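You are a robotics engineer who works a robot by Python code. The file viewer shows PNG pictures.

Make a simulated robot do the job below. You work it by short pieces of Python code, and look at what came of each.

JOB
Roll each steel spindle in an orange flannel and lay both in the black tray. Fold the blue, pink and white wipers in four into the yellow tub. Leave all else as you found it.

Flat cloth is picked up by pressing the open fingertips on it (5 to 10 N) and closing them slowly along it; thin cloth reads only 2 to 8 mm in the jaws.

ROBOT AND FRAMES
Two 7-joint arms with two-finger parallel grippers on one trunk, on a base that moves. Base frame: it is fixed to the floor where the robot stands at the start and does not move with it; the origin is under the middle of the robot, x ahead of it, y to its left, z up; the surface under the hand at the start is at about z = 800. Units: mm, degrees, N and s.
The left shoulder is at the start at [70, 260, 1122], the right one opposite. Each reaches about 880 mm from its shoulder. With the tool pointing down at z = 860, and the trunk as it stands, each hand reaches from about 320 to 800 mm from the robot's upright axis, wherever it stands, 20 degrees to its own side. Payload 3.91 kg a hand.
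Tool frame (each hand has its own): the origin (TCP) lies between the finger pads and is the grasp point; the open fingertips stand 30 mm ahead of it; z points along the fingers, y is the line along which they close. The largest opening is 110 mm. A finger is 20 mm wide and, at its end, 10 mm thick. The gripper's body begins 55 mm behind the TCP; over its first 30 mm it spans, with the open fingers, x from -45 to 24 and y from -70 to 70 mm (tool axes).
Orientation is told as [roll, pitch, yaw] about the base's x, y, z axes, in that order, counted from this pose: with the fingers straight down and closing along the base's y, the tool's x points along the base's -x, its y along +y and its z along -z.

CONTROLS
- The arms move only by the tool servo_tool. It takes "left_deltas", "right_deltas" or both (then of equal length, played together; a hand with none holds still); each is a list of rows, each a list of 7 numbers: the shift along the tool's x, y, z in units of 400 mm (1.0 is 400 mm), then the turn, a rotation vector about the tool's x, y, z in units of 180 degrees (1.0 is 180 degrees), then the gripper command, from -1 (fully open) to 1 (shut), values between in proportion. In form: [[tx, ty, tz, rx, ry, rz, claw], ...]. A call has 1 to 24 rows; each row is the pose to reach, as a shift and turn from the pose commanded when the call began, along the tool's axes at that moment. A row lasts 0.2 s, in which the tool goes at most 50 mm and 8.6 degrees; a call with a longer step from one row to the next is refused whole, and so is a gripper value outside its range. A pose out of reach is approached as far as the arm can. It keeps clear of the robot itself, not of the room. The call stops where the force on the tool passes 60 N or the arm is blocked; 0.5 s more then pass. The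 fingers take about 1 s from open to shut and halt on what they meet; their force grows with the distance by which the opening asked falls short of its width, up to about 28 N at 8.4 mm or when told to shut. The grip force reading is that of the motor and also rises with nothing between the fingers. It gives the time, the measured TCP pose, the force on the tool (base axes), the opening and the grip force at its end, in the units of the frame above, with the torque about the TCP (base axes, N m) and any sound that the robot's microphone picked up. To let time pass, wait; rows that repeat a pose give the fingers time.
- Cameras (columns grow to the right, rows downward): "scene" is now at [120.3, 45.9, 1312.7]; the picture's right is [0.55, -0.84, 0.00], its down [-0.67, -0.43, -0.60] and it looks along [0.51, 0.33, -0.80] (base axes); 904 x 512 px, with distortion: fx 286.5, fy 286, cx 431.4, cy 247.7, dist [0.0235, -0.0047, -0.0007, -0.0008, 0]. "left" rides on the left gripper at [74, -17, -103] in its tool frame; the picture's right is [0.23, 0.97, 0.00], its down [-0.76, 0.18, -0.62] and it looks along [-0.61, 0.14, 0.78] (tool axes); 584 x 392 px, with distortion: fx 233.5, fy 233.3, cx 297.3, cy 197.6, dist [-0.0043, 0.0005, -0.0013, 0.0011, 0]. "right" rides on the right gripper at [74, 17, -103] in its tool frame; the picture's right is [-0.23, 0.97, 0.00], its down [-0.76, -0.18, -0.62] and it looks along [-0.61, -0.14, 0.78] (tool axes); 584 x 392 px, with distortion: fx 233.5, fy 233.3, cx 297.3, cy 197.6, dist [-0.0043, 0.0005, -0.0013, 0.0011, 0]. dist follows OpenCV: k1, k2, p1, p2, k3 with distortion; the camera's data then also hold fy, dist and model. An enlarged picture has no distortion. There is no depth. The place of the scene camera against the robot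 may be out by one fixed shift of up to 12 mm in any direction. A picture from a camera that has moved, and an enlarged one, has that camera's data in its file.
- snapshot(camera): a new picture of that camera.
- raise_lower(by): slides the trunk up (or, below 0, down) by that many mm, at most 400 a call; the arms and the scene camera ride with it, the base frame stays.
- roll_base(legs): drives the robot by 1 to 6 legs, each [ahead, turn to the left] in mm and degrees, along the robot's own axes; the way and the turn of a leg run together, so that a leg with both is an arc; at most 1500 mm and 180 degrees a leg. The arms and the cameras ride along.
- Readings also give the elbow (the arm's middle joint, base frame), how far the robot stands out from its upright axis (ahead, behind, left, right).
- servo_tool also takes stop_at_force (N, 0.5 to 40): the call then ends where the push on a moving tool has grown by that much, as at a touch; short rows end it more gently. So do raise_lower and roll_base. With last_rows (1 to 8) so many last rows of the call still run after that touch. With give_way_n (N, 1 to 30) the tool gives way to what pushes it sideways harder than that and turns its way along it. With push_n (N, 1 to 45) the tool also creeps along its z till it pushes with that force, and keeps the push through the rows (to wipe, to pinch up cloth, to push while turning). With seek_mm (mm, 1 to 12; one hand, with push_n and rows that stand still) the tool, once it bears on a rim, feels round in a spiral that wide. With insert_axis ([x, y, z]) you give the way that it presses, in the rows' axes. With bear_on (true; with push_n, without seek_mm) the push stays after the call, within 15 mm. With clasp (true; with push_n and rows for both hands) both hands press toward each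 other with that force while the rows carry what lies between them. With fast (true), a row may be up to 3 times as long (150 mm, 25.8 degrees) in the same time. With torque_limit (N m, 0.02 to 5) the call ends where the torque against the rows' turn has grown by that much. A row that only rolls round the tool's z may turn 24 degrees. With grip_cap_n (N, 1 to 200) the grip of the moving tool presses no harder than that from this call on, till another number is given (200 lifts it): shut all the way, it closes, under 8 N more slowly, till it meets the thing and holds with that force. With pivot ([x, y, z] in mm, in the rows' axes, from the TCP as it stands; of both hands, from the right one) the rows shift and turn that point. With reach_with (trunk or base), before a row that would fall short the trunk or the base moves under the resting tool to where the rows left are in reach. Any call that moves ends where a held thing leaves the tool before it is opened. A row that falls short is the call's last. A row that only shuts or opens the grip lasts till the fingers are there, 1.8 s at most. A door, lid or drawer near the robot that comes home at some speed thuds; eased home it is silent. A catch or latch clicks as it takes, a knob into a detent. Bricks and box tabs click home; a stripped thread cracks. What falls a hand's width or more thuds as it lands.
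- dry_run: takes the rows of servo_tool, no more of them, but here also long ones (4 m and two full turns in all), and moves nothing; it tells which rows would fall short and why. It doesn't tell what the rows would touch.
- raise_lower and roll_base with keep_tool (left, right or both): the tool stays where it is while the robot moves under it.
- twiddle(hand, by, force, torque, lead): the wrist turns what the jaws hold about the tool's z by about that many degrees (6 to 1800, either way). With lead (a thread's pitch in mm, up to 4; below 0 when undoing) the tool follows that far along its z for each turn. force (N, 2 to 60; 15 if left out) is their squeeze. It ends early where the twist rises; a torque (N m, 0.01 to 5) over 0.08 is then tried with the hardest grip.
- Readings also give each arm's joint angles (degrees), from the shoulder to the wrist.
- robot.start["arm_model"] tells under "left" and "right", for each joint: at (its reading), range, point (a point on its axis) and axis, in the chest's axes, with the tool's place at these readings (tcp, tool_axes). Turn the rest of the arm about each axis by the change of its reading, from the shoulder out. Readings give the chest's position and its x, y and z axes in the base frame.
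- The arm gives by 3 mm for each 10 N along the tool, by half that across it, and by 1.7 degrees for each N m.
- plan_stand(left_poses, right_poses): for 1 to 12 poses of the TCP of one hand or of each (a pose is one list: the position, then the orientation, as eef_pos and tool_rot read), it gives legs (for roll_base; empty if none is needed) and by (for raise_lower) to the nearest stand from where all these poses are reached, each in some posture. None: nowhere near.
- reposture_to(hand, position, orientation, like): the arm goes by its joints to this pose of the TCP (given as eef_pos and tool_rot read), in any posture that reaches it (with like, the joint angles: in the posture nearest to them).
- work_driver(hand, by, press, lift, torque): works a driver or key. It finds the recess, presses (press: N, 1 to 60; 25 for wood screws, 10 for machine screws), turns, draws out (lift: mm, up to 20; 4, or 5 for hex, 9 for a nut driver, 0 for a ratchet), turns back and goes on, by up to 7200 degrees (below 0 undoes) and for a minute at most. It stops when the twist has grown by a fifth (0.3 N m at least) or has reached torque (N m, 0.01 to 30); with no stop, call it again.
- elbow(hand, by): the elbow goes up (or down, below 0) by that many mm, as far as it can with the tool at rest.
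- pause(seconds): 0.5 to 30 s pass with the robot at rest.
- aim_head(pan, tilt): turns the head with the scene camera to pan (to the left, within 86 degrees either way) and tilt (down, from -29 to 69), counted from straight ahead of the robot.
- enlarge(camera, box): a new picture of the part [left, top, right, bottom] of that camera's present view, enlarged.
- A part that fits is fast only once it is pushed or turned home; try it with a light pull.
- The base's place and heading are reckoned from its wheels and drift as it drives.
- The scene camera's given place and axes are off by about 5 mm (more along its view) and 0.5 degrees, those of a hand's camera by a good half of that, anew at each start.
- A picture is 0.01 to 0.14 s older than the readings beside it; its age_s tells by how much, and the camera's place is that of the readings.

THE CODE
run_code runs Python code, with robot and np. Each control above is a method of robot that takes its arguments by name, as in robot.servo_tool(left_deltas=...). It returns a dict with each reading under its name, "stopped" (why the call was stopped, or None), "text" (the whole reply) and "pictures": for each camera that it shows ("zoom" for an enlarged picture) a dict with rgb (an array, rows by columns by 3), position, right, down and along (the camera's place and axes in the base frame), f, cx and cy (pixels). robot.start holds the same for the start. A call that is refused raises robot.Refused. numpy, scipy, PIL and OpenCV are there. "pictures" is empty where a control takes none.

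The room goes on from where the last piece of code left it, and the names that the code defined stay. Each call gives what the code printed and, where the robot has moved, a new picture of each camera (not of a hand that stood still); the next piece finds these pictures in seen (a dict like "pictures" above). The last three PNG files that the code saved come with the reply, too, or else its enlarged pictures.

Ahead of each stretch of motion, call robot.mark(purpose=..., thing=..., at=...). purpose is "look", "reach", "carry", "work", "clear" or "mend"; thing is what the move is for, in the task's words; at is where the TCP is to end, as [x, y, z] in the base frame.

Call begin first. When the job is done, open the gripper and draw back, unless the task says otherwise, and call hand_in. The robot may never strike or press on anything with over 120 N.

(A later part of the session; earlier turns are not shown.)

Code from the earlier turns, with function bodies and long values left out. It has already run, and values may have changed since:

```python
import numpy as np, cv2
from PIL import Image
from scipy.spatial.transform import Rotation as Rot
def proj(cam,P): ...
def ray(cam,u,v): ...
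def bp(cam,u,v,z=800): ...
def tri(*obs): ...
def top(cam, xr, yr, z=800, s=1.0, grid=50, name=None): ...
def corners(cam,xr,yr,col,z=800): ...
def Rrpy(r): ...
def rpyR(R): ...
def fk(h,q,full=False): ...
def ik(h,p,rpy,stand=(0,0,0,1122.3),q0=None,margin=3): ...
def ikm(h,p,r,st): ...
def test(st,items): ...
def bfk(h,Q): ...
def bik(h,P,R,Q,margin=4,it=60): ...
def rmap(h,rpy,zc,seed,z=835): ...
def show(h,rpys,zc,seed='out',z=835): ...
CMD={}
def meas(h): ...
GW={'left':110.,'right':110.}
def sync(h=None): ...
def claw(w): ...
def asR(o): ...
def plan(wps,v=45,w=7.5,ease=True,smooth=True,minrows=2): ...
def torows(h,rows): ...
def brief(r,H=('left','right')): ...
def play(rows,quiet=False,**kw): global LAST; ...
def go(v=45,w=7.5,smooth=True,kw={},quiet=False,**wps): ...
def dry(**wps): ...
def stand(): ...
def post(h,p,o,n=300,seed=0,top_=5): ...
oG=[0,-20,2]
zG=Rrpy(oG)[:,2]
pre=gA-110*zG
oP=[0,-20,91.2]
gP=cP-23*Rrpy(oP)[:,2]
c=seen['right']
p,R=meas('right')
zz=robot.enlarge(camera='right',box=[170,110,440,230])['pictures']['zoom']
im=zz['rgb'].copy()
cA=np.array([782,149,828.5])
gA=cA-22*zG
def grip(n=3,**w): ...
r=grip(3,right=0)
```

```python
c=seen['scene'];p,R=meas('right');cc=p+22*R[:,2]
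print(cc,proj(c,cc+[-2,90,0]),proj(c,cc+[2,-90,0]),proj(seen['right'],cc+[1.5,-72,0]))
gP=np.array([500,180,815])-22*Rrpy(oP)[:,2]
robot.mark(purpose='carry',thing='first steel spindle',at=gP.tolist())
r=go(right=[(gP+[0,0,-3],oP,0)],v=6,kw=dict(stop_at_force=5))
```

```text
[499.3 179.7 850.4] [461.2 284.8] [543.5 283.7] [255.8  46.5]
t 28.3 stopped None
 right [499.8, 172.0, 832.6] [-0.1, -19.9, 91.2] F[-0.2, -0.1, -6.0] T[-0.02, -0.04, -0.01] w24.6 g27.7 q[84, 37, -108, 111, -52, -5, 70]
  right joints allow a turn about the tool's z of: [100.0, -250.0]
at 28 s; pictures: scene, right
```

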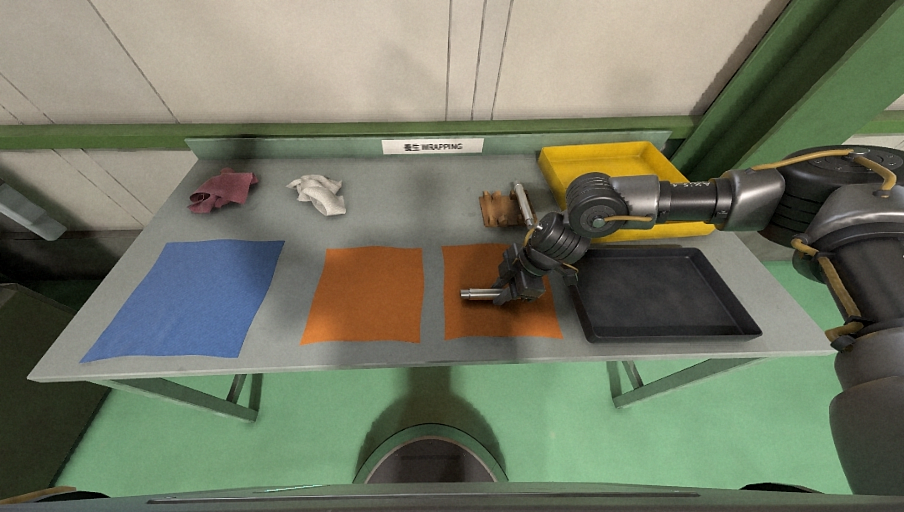

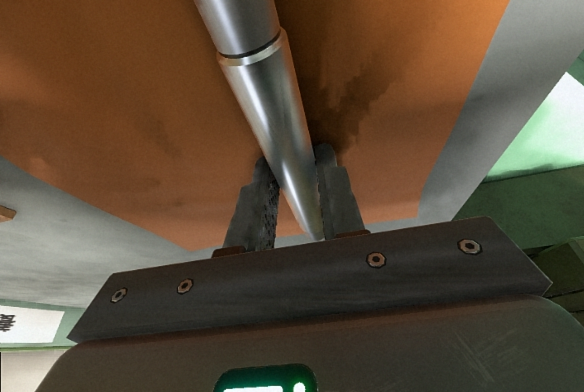

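```python
r=go(right=[(gP+[0,0,-11],oP,0)],v=3,kw=dict(stop_at_force=5))
```

```text
t 29.4 stopped stopped in row 3 (right hand): the force on the tool changed by as much as was asked; the commanded pose now lies on the row's line, as far along as the tool got
 right [500.1, 172.1, 832.5] [-0.1, -19.9, 91.2] F[0.6, -0.2, -5.3] T[0.02, 0.05, 0.02] w24.6 g28.4 q[84, 37, -108, 111, -52, -5, 70]
  right joints allow a turn about the tool's z of: [100.0, -250.0] | stopped in row 3 (right hand): the force on the tool changed by as much as was asked; the commanded pose now lies on the row's line, as far along as the tool got
at 29 s; pictures: scene
```

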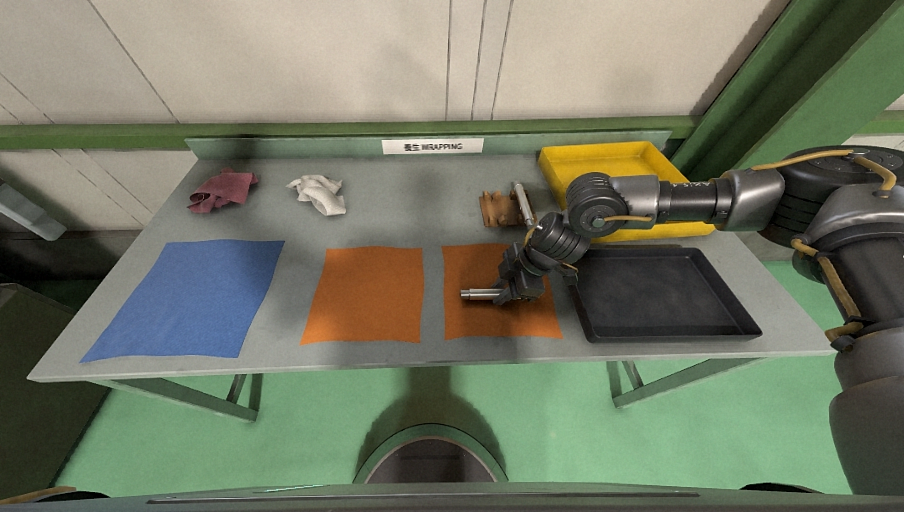

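```python
p0=CMD['right'][0].copy()
robot.mark(purpose='clear',thing='first steel spindle',at=[424,95,875])
play({'right':[(p0+[0,0,dz],CMD['right'][1],g) for dz,g in [(0,24),(0,30),(0.5,38),(1,44)]]},quiet=True)
oR=[0,0,91];oL=[0,0,-89]
go(right=[(p0+[0,-8,32],None,44),([424,95,875],oR,28)],v=[20,35])
for s in post('left',[420,265,875],oL,top_=3): print(s)
```

```text
t 32.5 stopped None
 right [423.6, 94.5, 874.8] [0.0, 0.1, 91.0] F[-0.5, -0.2, 0.0] T[0.02, -0.06, 0.01] w27.1 g0.1 q[95, 36, -114, 132, -72, -10, 93]
  right joints allow a turn about the tool's z of: [80.0, -260.0]
([92.0, -13.0, -106.0, 99.0, -74.0, -0.0, 112.0], 10.2, [432.0, 147.0, 6.0])
([92.0, -13.0, -106.0, 99.0, -74.0, -0.0, 112.0], 10.2, [432.0, 147.0, 6.0])
([92.0, -13.0, -106.0, 99.0, -74.0, -0.0, 112.0], 10.2, [432.0, 147.0, 7.0])
at 33 s; pictures: scene, right
```

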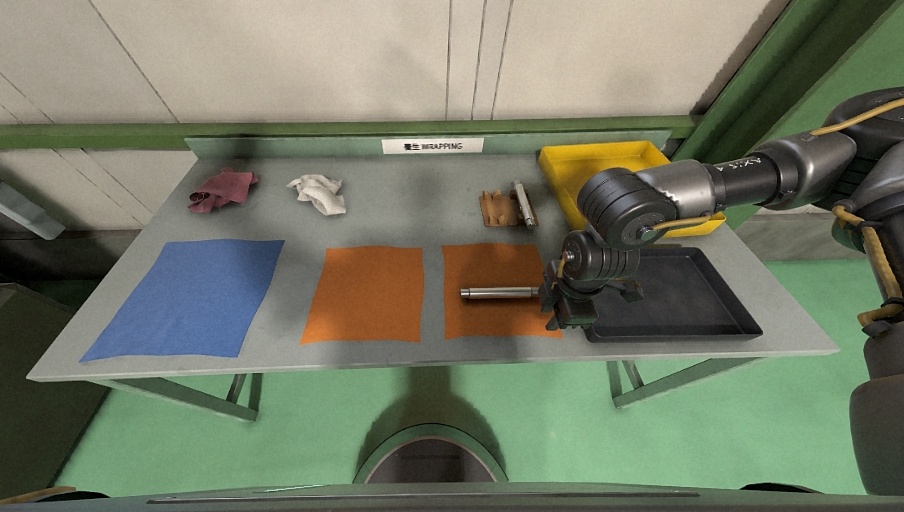

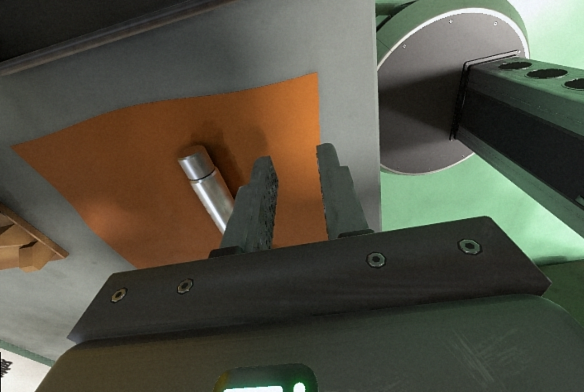

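```python
robot.mark(purpose='reach',thing='near edge of the first orange flannel',at=[420,268,830])
try:
    r=robot.reposture_to(hand='left',position=[420,280,915],orientation=oL,like=[95,-10,-106,101,-74,0,112]);LAST=dict(r);sync('left');brief(r)
except robot.Refused as e: print('refused',e)
```

```text
t 37.6 stopped None
 left [420.3, 279.2, 914.8] [0.1, 0.1, -88.8] F[0.1, 0.0, 0.1] T[-0.01, 0.01, -0.02] w110.0 g0.0 q[97, -10, -103, 104, -74, 3, 115]
 right [424.0, 94.4, 875.1] [0.0, 0.1, 91.0] F[0.0, 0.2, 0.0] T[-0.02, 0.0, 0.0] w27.1 g0.1 q[95, 36, -114, 132, -72, -11, 93]
at 38 s; pictures: scene, left
```

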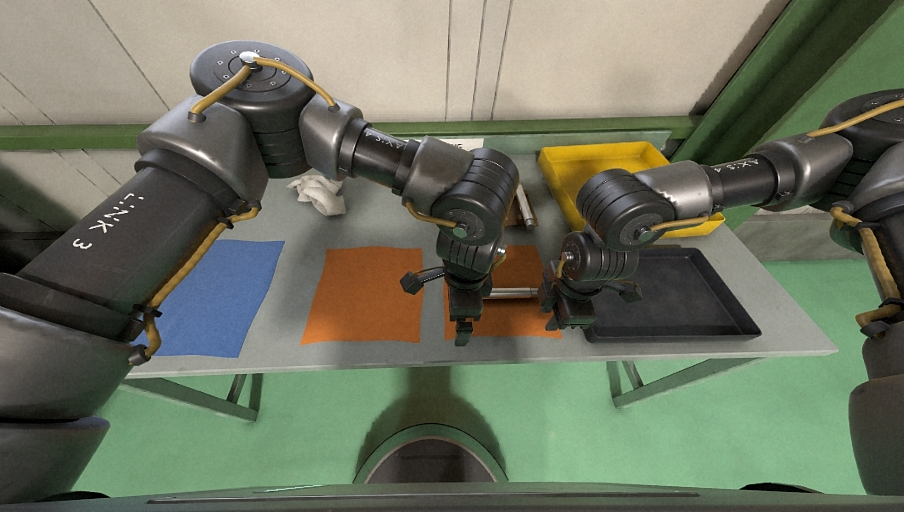

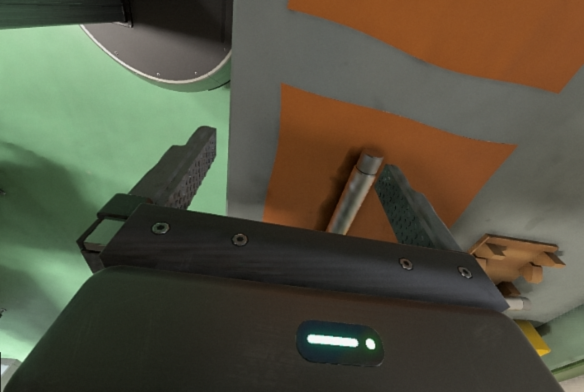

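```python
def tops(cams,xr,yr,z=800,s=2,grid=20,name='top.png',vert=False):
    ims=[top(c,xr,yr,z=z,s=s,grid=grid,name=name) for c in cams]
    Image.fromarray((np.vstack if vert else np.hstack)(ims)).save(name)
cl=robot.snapshot(camera='left')['pictures']['left'];cr=robot.snapshot(camera='right')['pictures']['right']
tops([cl,cr],(370,680),(20,340),z=800,s=2.2)
def tilt(o,a):  # turn about base y; a>0 = top of hand goes forward, fingers point back
    return Rot.from_euler('y',a,degrees=True).as_matrix()@asR(o)
def tipto(tip,R): return np.array(tip,float)-30*asR(R)[:,2]
path=[((422,801),0),((440,840),0),((475,865),10),((510,855),25),((528,830),30)]
dry(left=[(tipto([x,262,z],tilt(oL,a)),tilt(oL,a),0) for (x,z),a in path],right=[(tipto([x+3,98,z],tilt(oR,a)),tilt(oR,a),0) for (x,z),a in path])
```

```text
left hand would fall short: row 5 (row 5: joint 2 at its end (1 is at the shoulder); short by 28.0 mm and 4.0 degrees; the last pose is in reach with the trunk moved by -100.0 mm; with reach_with the robot looks for a place from which the rows are in reach)
at 38 s; pictures: scene, top.png
```

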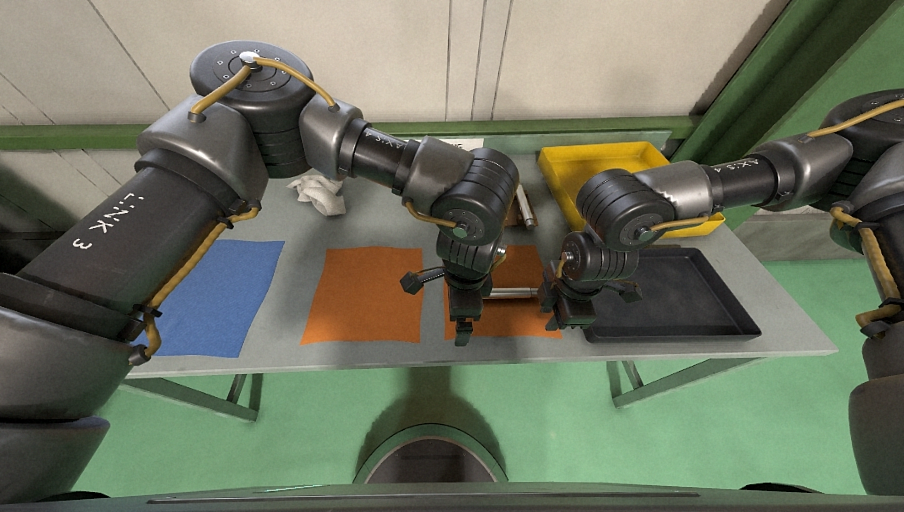

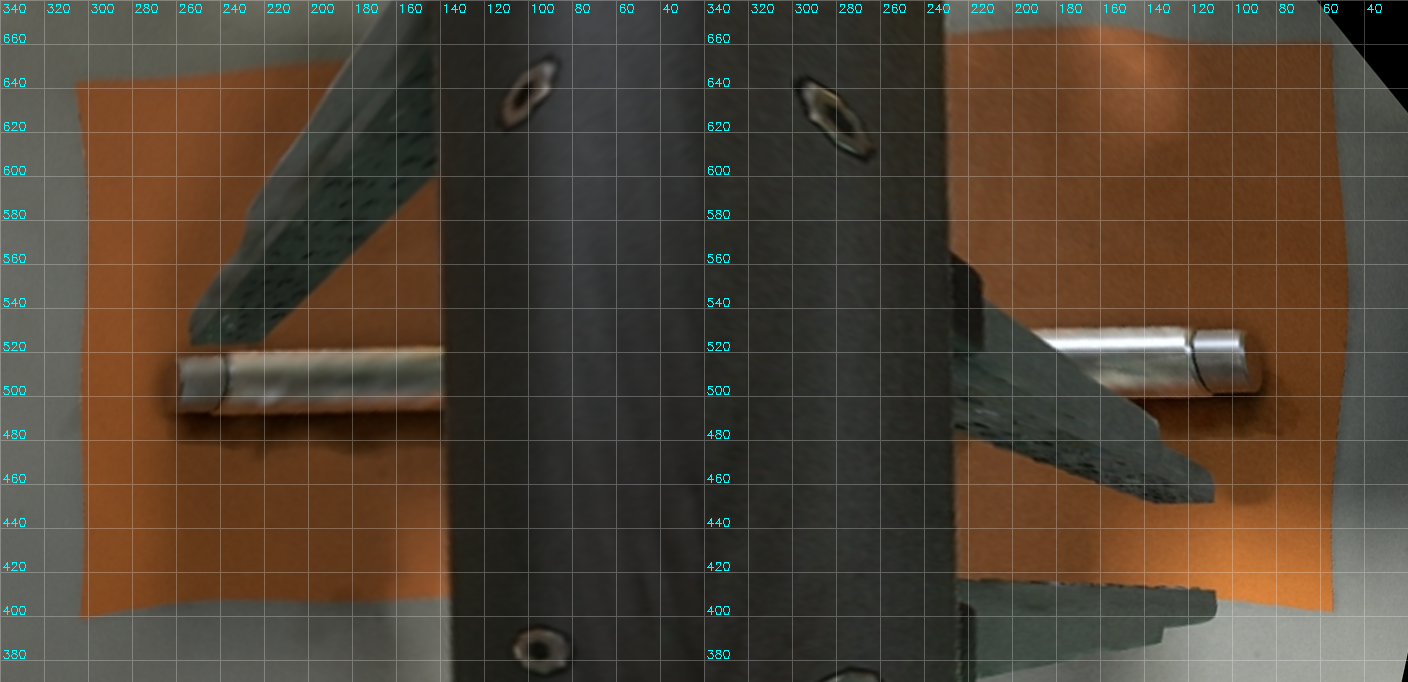

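```python
robot.mark(purpose='reach',thing='near edge of the first orange flannel',at=[425,262,831])
go(left=[([424,264,860],oL,28),([425,262,834],oL,28)],right=[([426,97,855],oR,28),([426,98,834],oR,28)],v=[25,15])
def pinch(shift,n=6,still=3,force=7,end=2):
    rows={}
    for h,sh in shift.items():
        p,R=CMD[h];g=GW[h];sh=np.array(sh,float)
        rows[h]=[(p,R,g)]*still+[(p+sh*(k+1)/n,R,g*(1-(k+1)/n)) for k in range(n)]+[(p+sh,R,0)]*end
    return play(rows,push_n=force)
robot.mark(purpose='work',thing='pinch the edge of the first orange flannel',at=[437,262,831])
r=pinch({'left':[12,0,0],'right':[12,0,0]})
```

```text
t 39.5 stopped None
 left [424.7, 262.5, 834.4] [0.0, 0.1, -89.2] F[0.2, -0.1, 0.2] T[0.0, 0.03, 0.0] w27.9 g0.0 q[90, -14, -113, 95, -67, -2, 109]
 right [425.7, 98.0, 833.6] [0.0, 0.1, 91.0] F[-0.3, -0.3, 0.3] T[0.04, -0.04, 0.0] w27.1 g0.1 q[89, 35, -115, 127, -70, -16, 89]
  left joints allow a turn about the tool's z of: [290.0, -60.0] | right joints allow a turn about the tool's z of: [80.0, -260.0]
t 41.9 stopped None
 left [435.3, 262.3, 830.6] [-0.4, -0.3, -89.2] F[-1.2, -0.5, 5.9] T[0.01, 0.05, 0.0] w1.6 g28.0 q[90, -14, -113, 92, -67, -1, 107]
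 right [437.4, 98.3, 831.0] [0.1, 0.0, 91.1] F[-1.5, 0.0, 6.3] T[-0.03, 0.01, 0.0] w1.9 g11.0 q[89, 35, -114, 124, -69, -15, 86]
  left joints allow a turn about the tool's z of: [290.0, -70.0] | right joints allow a turn about the tool's z of: [80.0, -260.0]
at 42 s; pictures: scene, right, left
```

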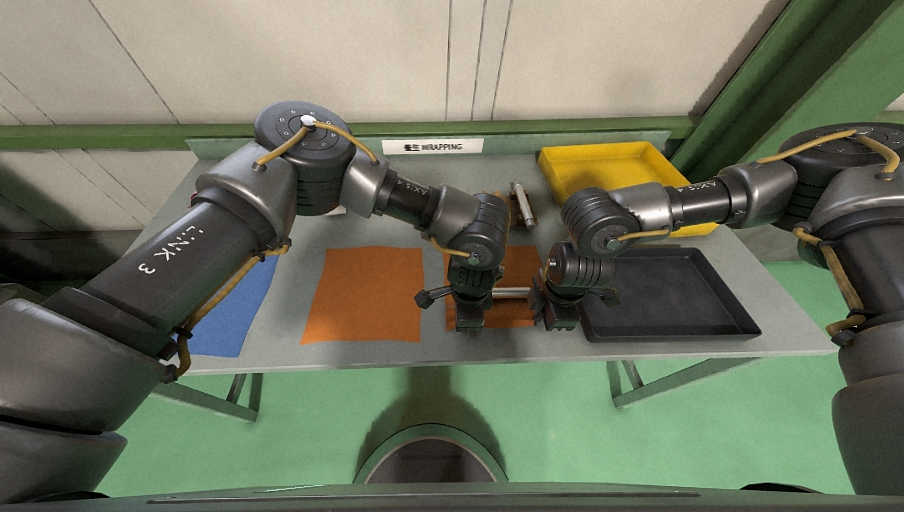

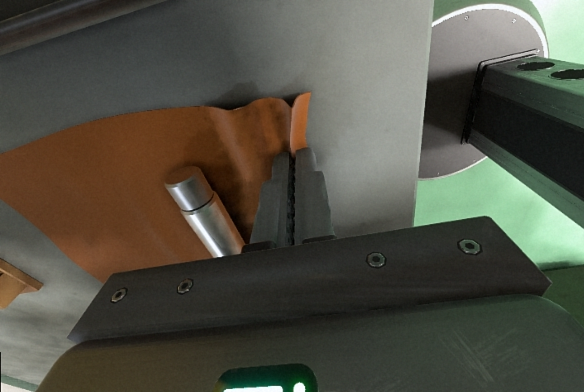

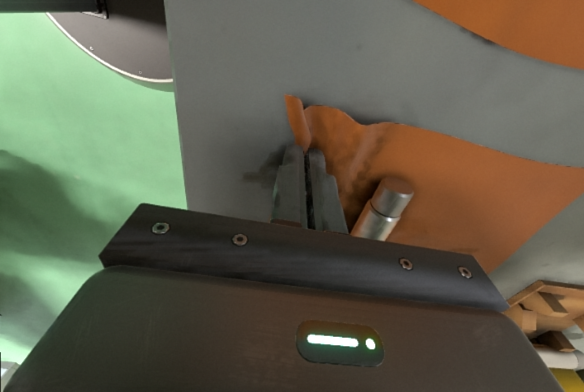

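```python
def zoom(cam,box): return robot.enlarge(camera=cam,box=box)['pictures']['zoom']
def save(name,*ims,vert=False): Image.fromarray((np.vstack if vert else np.hstack)([i['rgb'] if isinstance(i,dict) else i for i in ims])).save(name)
a=zoom('left',[240,70,440,230]);b=zoom('right',[150,70,350,230]);save('a.png',a,b)
```

```text
at 42 s; pictures: a.png
```

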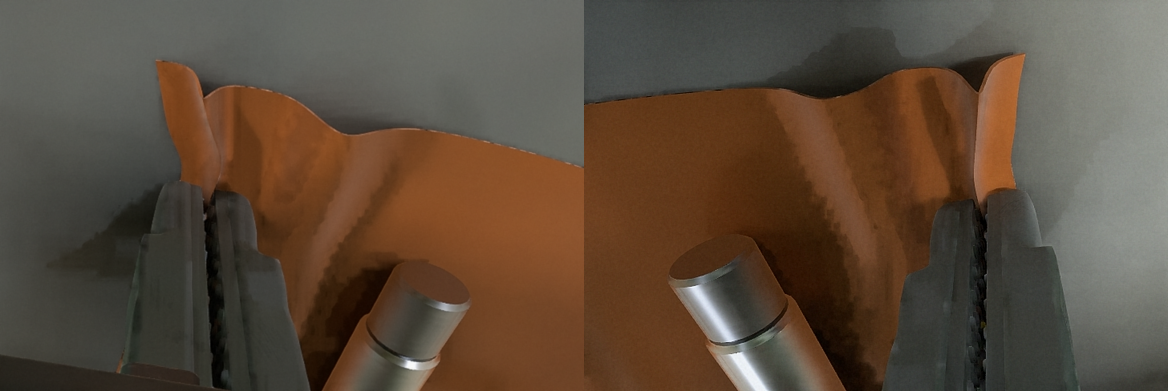

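```python
path=[((442,822),0),((460,846),3),((490,859),8),((517,850),13),((530,827),16)]
robot.mark(purpose='work',thing='fold the flannel edge over the first spindle',at=tipto([530,262,827],tilt(oL,16)).tolist())
r=go(left=[(tipto([x-1,262,z],tilt(oL,a)),tilt(oL,a),0) for (x,z),a in path],right=[(tipto([x+2,98,z],tilt(oR,a)),tilt(oR,a),0) for (x,z),a in path],v=14)
a=zoom('left',[200,70,400,230]);b=zoom('right',[190,70,390,230]);save('a.png',a,b)
save('b.png',zoom('scene',[420,230,600,350]))
```

```text
t 45.1 stopped None
 left [537.9, 261.9, 853.5] [-15.4, 0.4, -89.0] F[0.8, 0.3, -0.1] T[-0.08, 0.12, 0.02] w1.6 g28.1 q[91, -20, -121, 52, -70, 34, 75]
 right [539.9, 97.2, 853.6] [16.0, -0.4, 91.0] F[-0.2, 0.0, 0.1] T[0.05, -0.04, -0.01] w1.9 g10.8 q[94, 25, -118, 89, -71, 19, 62]
  left joints allow a turn about the tool's z of: [270.0, -110.0] | right joints allow a turn about the tool's z of: [110.0, -240.0]
at 45 s; pictures: scene, right, left, a.png, b.png
```

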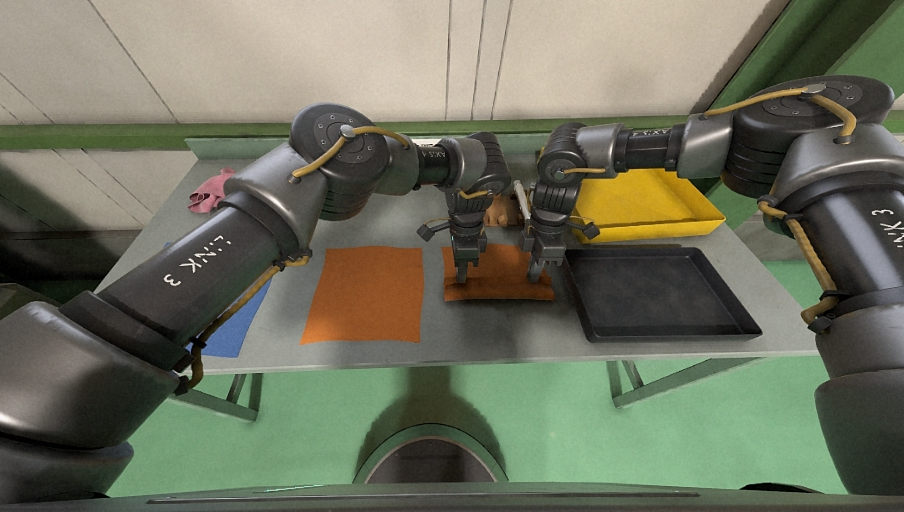

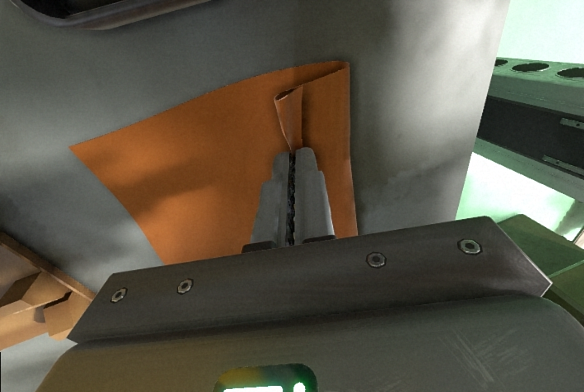

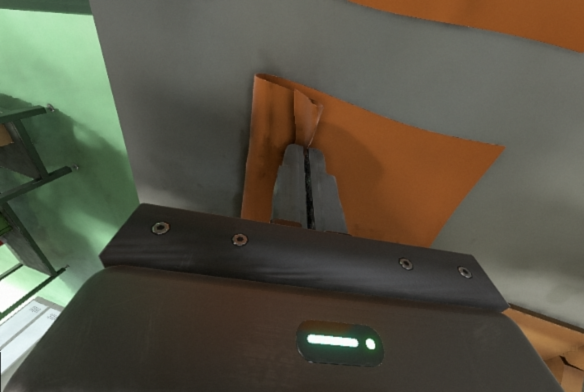

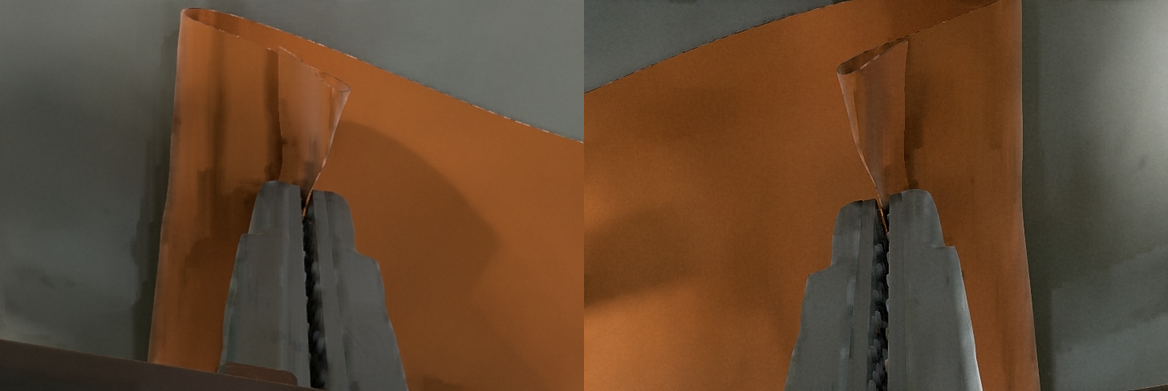

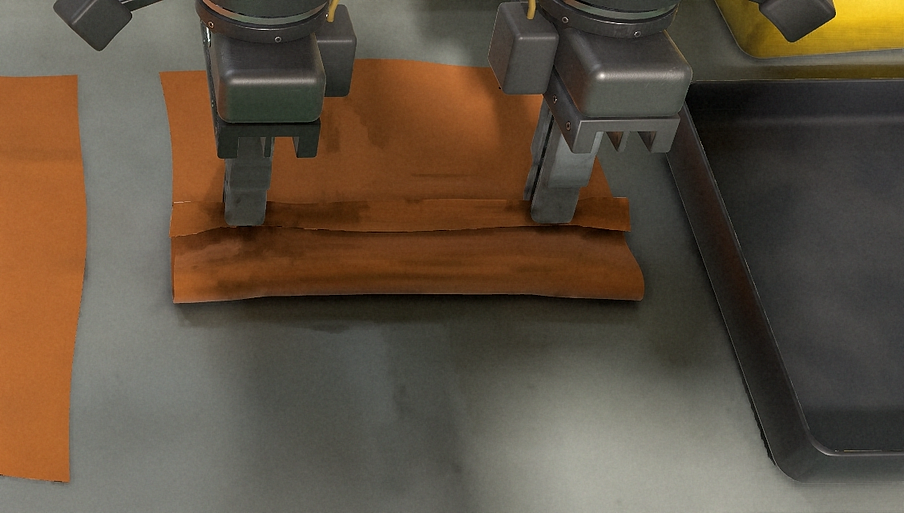

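```python
tops([seen['left'],seen['right'],zoom('scene',[420,230,600,350])],(450,680),(30,330),z=812,s=1.8)
```

```text
at 45 s; pictures: top.png
```

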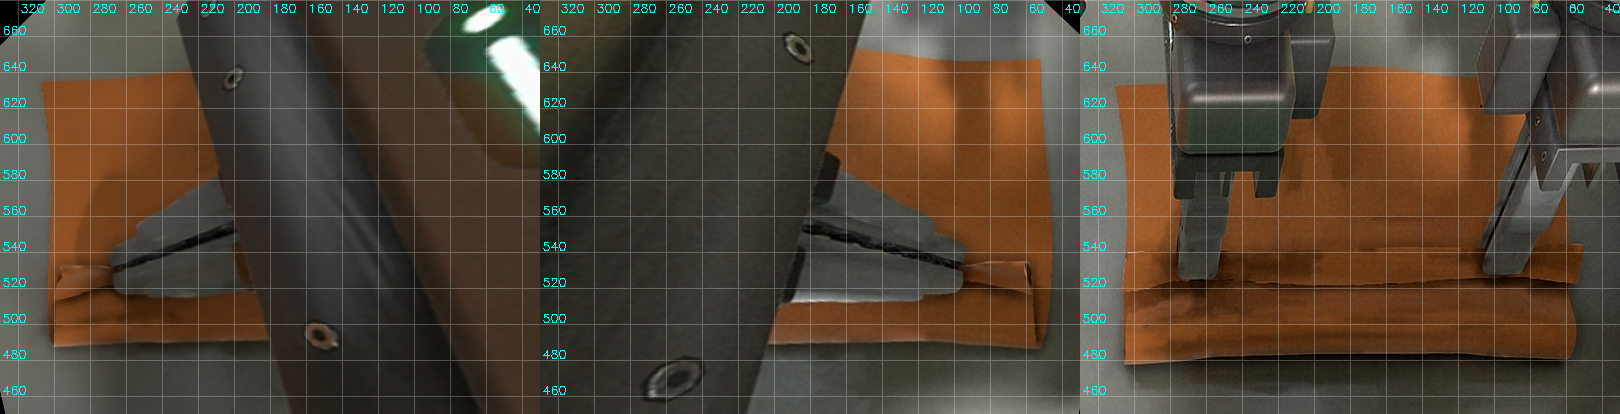

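```python
def both(path,yl,yr,dxl=-1,dxr=2,**k):
    return go(left=[(tipto([x+dxl,yl,z],tilt(oL,a)),tilt(oL,a),g) for (x,z),a,g in path],right=[(tipto([x+dxr,yr,z],tilt(oR,a)),tilt(oR,a),g) for (x,z),a,g in path],**k)
robot.mark(purpose='work',thing='lay the flannel edge down ahead of the first spindle',at=[540,262,848])
both([((535,819),14,0)],262,98,v=6,quiet=True)
robot.mark(purpose='clear',thing='flannel edge',at=[548,262,880])
both([((538,819),14,8),((543,819),13,16),((550,822),10,16),((556,835),4,16),((548,852),0,16)],262,98,v=[3,4,6,10,14])
a=zoom('left',[170,50,400,230]);b=zoom('right',[190,50,420,230]);save('a.png',a,b)
save('b.png',zoom('scene',[420,230,600,350]))
```

```text
t 48.1 stopped None
 left [548.3, 261.6, 879.6] [0.2, 0.4, -88.8] F[0.3, -0.1, 0.1] T[0.01, 0.05, -0.02] w15.8 g0.1 q[95, -15, -114, 71, -68, 13, 88]
 right [550.3, 97.0, 879.4] [-0.2, -0.1, 91.1] F[0.3, -0.5, 0.2] T[0.08, 0.04, 0.0] w16.1 g0.0 q[98, 31, -117, 104, -67, 2, 71]
  left joints allow a turn about the tool's z of: [140.0, -90.0] | right joints allow a turn about the tool's z of: [100.0, -250.0]
at 48 s; pictures: scene, right, left, a.png, b.png
```

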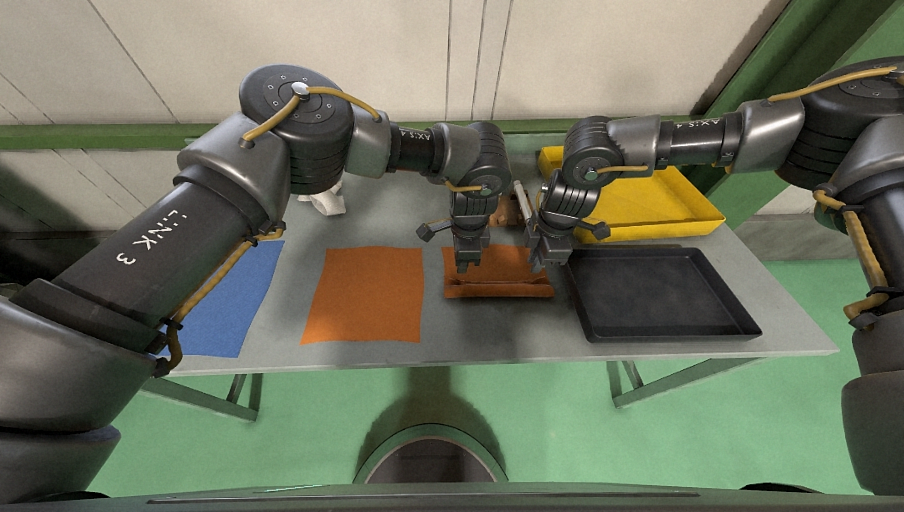

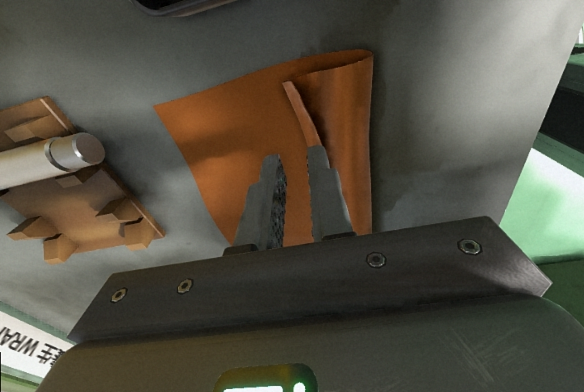

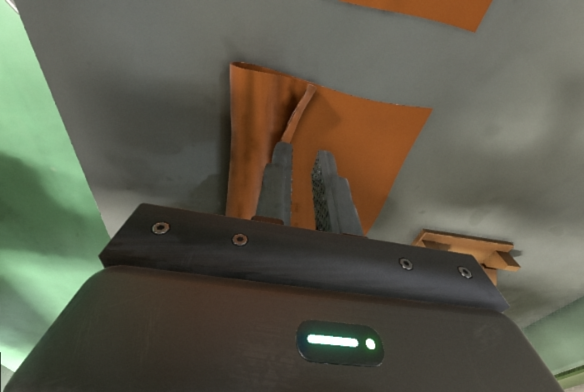

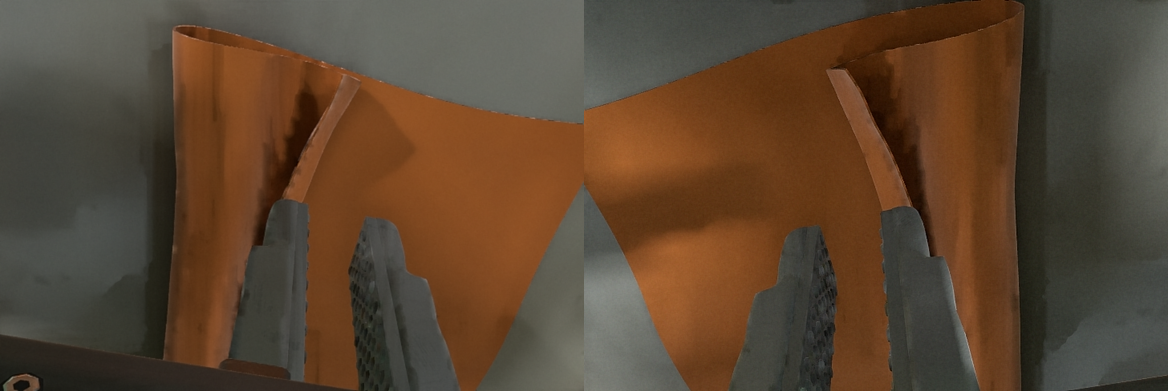

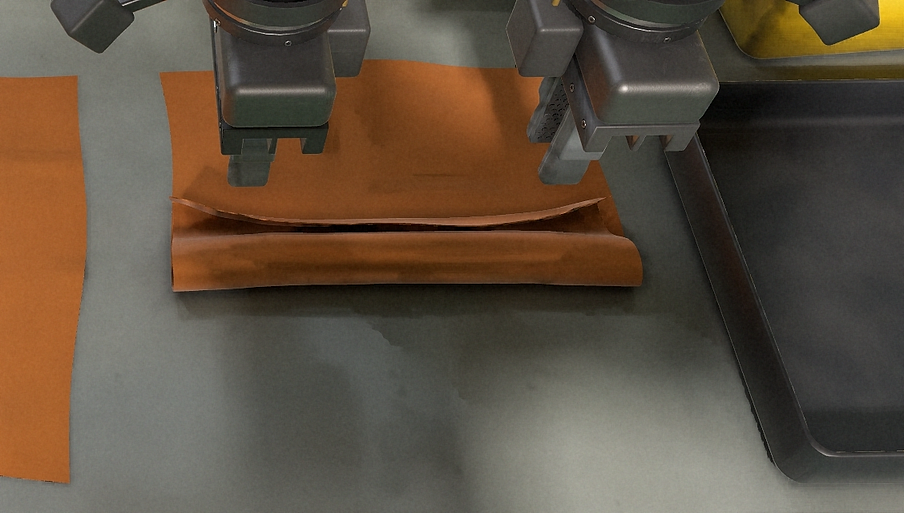

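```python
tops([seen['left'],seen['right'],zoom('scene',[420,230,600,350])],(470,680),(30,330),z=814,s=1.8)
print(seen['left']['position'],seen['right']['position'])
oL2=[0,-15,-89];oR2=[0,-15,91]
def at(C,R,s): return np.array(C,float)-(30-s)*asR(R)[:,2]
dry(left=[(at([512,237,850],oL2,7),oL2,44),(at([512,237,814],oL2,7),oL2,44),(at([517,237,819],tilt(oL2,20),7),tilt(oL2,20),0)],
    right=[(at([514,123,850],oR2,7),oR2,44),(at([514,123,814],oR2,7),oR2,44),(at([519,123,819],tilt(oR2,20),7),tilt(oR2,20),0)])
```

```text
[528.3 334.3 982.5] [534.7  22.8 981. ]
every row is in reach
at 48 s; pictures: scene, top.png
```

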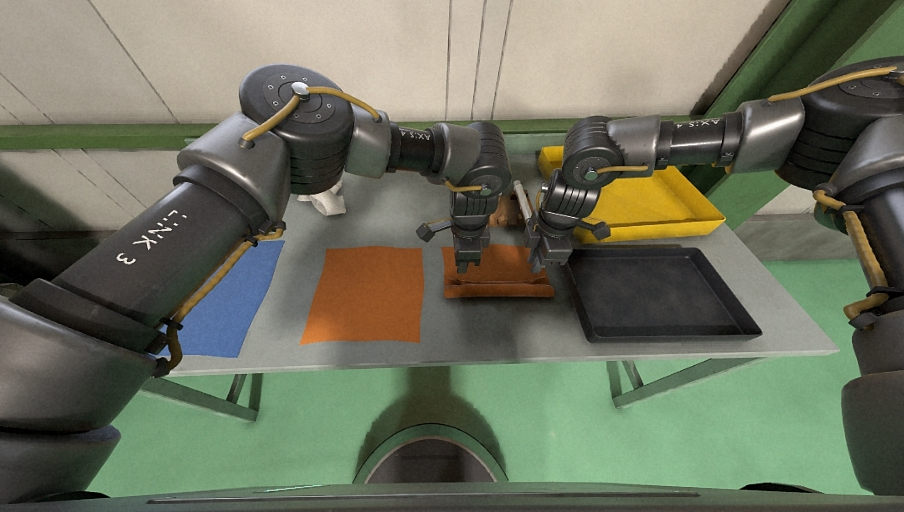

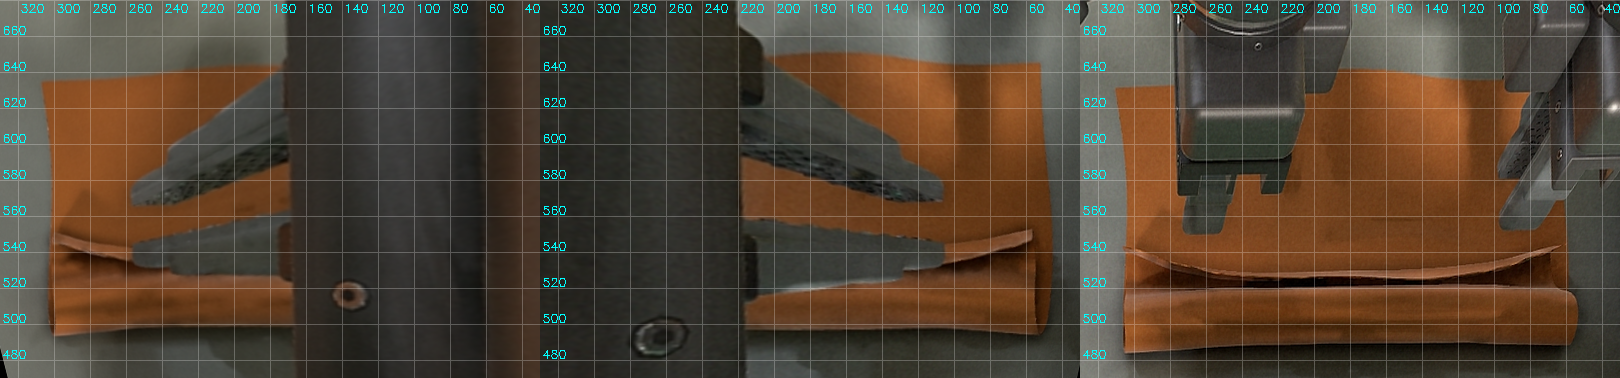

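```python
oL2=[0,-11,-89];oR2=[0,-11,91]
robot.mark(purpose='work',thing='tuck the flannel edge against the first spindle',at=at([512,238,814],oL2,9).tolist())
go(left=[(at([516,243,846],oL2,9),oL2,72),(at([512,238,814],oL2,9),oL2,72)],right=[(at([517,118,846],oR2,9),oR2,72),(at([513,122,814],oR2,9),oR2,72)],v=[16,12])
r=grip(6,left=18,right=18)
a=zoom('left',[200,50,430,230]);b=zoom('right',[160,50,390,230]);save('a.png',a,b)
save('b.png',zoom('scene',[420,230,600,350]))
```

```text
t 50.0 stopped None
 left [513.2, 242.6, 832.3] [0.2, -10.8, -88.8] F[-0.1, -0.6, -0.1] T[0.05, -0.01, -0.02] w72.3 g0.0 q[88, -9, -112, 81, -57, 1, 92]
 right [513.7, 117.3, 832.2] [-0.2, -11.0, 91.0] F[0.4, -0.2, 0.8] T[0.0, 0.02, 0.01] w71.7 g0.0 q[90, 37, -114, 109, -56, -4, 69]
  left joints allow a turn about the tool's z of: [280.0, -90.0] | right joints allow a turn about the tool's z of: [100.0, -240.0]
t 52.4 stopped None
 left [513.2, 242.1, 831.7] [0.1, -10.7, -89.0] F[-1.6, 0.0, -0.1] T[0.03, 0.03, -0.1] w26.2 g25.4 q[88, -9, -112, 81, -57, 1, 92]
 right [513.8, 116.9, 832.5] [0.1, -11.1, 90.8] F[1.1, 0.3, 0.5] T[0.01, -0.1, -0.12] w26.4 g24.8 q[90, 37, -114, 109, -56, -4, 69]
  left joints allow a turn about the tool's z of: [280.0, -90.0] | right joints allow a turn about the tool's z of: [100.0, -240.0]
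at 52 s; pictures: scene, right, left, a.png, b.png
```

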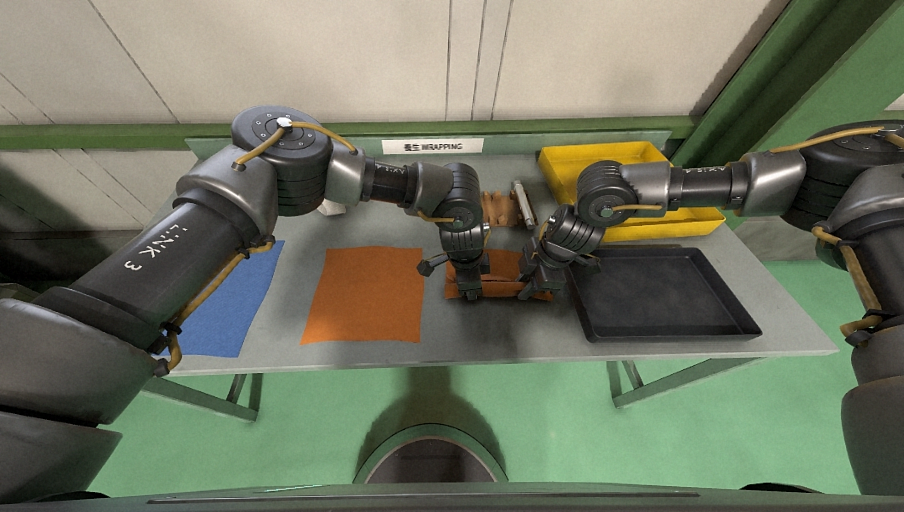

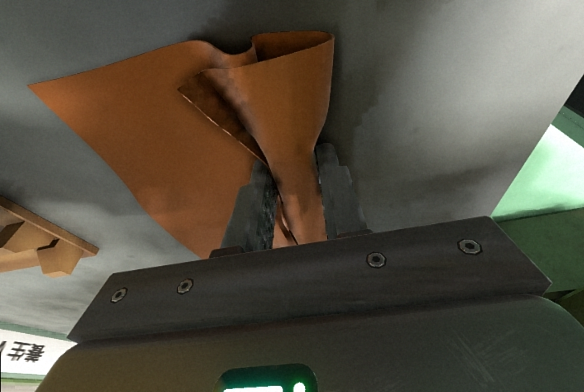

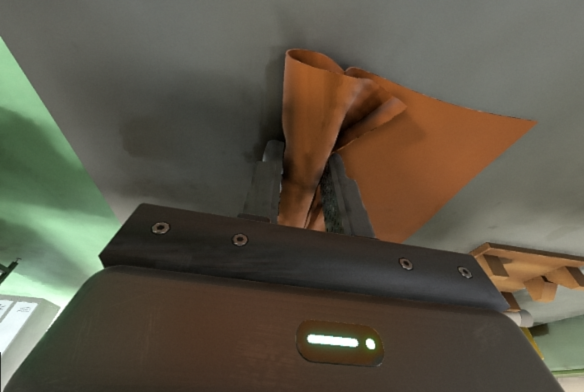

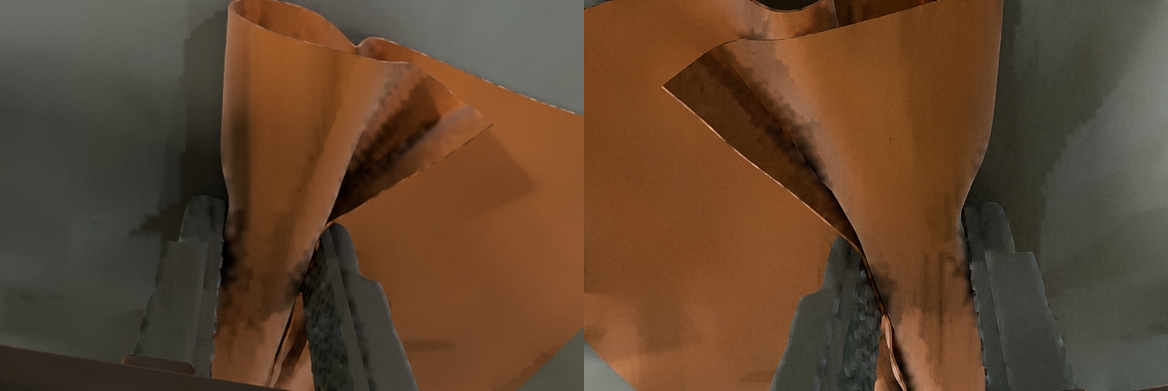

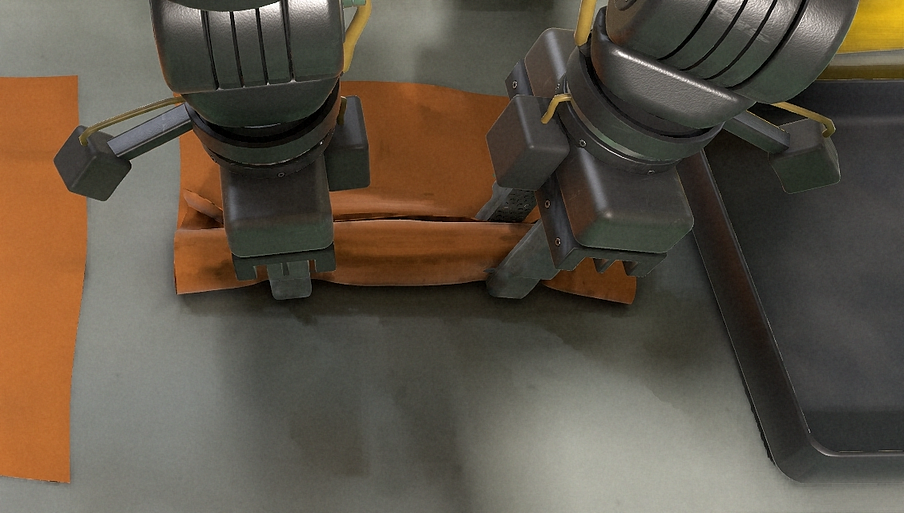

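```python
def sync(h=None,load=0):
    for k in ([h] if h else ['left','right']):
        p,R=meas(k);F=np.array(LAST[k+'_contact_force'],float)
        Ft=R.T@F
        if np.linalg.norm(F)>2.0: p=p-R@(Ft*np.array([.15,.15,.3]))
        CMD[k]=(p,R)
sync()
def rot_about(h,C,a,d):
    p,R=CMD[h];M=Rot.from_euler('y',a,degrees=True).as_matrix();C=np.array([C[0],p[1],C[1]])
    return C+M@(p-C)+np.array(d,float),M@R
W={h:[(*rot_about(h,(513.5,814),a,d),18) for a,d in [(8,[2,0,6]),(20,[6,0,10]),(32,[11,0,9])]] for h in ('left','right')}
dry(**W)
for h in W:
    p,R,_=W[h][-1];print(h,[round((p+R@np.array([x,y,30]))[2],1) for x in (-10,10) for y in (-23,23)])
```

```text
every row is in reach
left [np.float64(826.7), np.float64(802.4), np.float64(823.8), np.float64(799.5)]
right [np.float64(803.1), np.float64(827.6), np.float64(799.7), np.float64(824.1)]
at 52 s; pictures: scene
```

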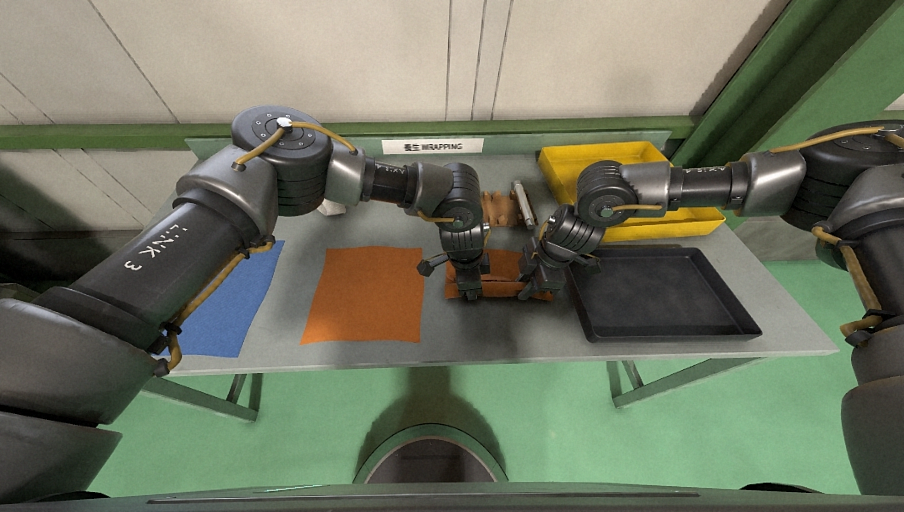

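```python
W={h:[(*rot_about(h,(513.5,814),a,d),18) for a,d in [(6,[1,0,7]),(19,[6,0,13]),(32,[12,0,12.5])]] for h in ('left','right')}
robot.mark(purpose='work',thing='roll the first spindle onto the flannel edge',at=W['right'][-1][0].tolist())
go(v=6,w=4,**W)
a=zoom('left',[200,30,460,230]);b=zoom('right',[130,30,390,230]);save('a.png',a,b)
save('b.png',zoom('scene',[420,230,600,350]))
```

```text
t 54.7 stopped None
 left [534.7, 242.3, 840.9] [-32.2, -8.5, -83.5] F[0.8, 2.3, -4.1] T[-0.05, 0.22, 0.0] w26.2 g25.7 q[87, -24, -136, 38, -54, 64, 78]
 right [535.7, 117.3, 840.1] [32.7, -9.5, 85.0] F[-0.1, -2.0, -3.4] T[-0.02, -0.1, -0.1] w26.2 g24.7 q[90, 20, -122, 71, -71, 42, 51]
  left joints allow a turn about the tool's z of: [280.0, -90.0] | right joints allow a turn about the tool's z of: [120.0, -240.0]
at 55 s; pictures: scene, right, left, a.png, b.png
```

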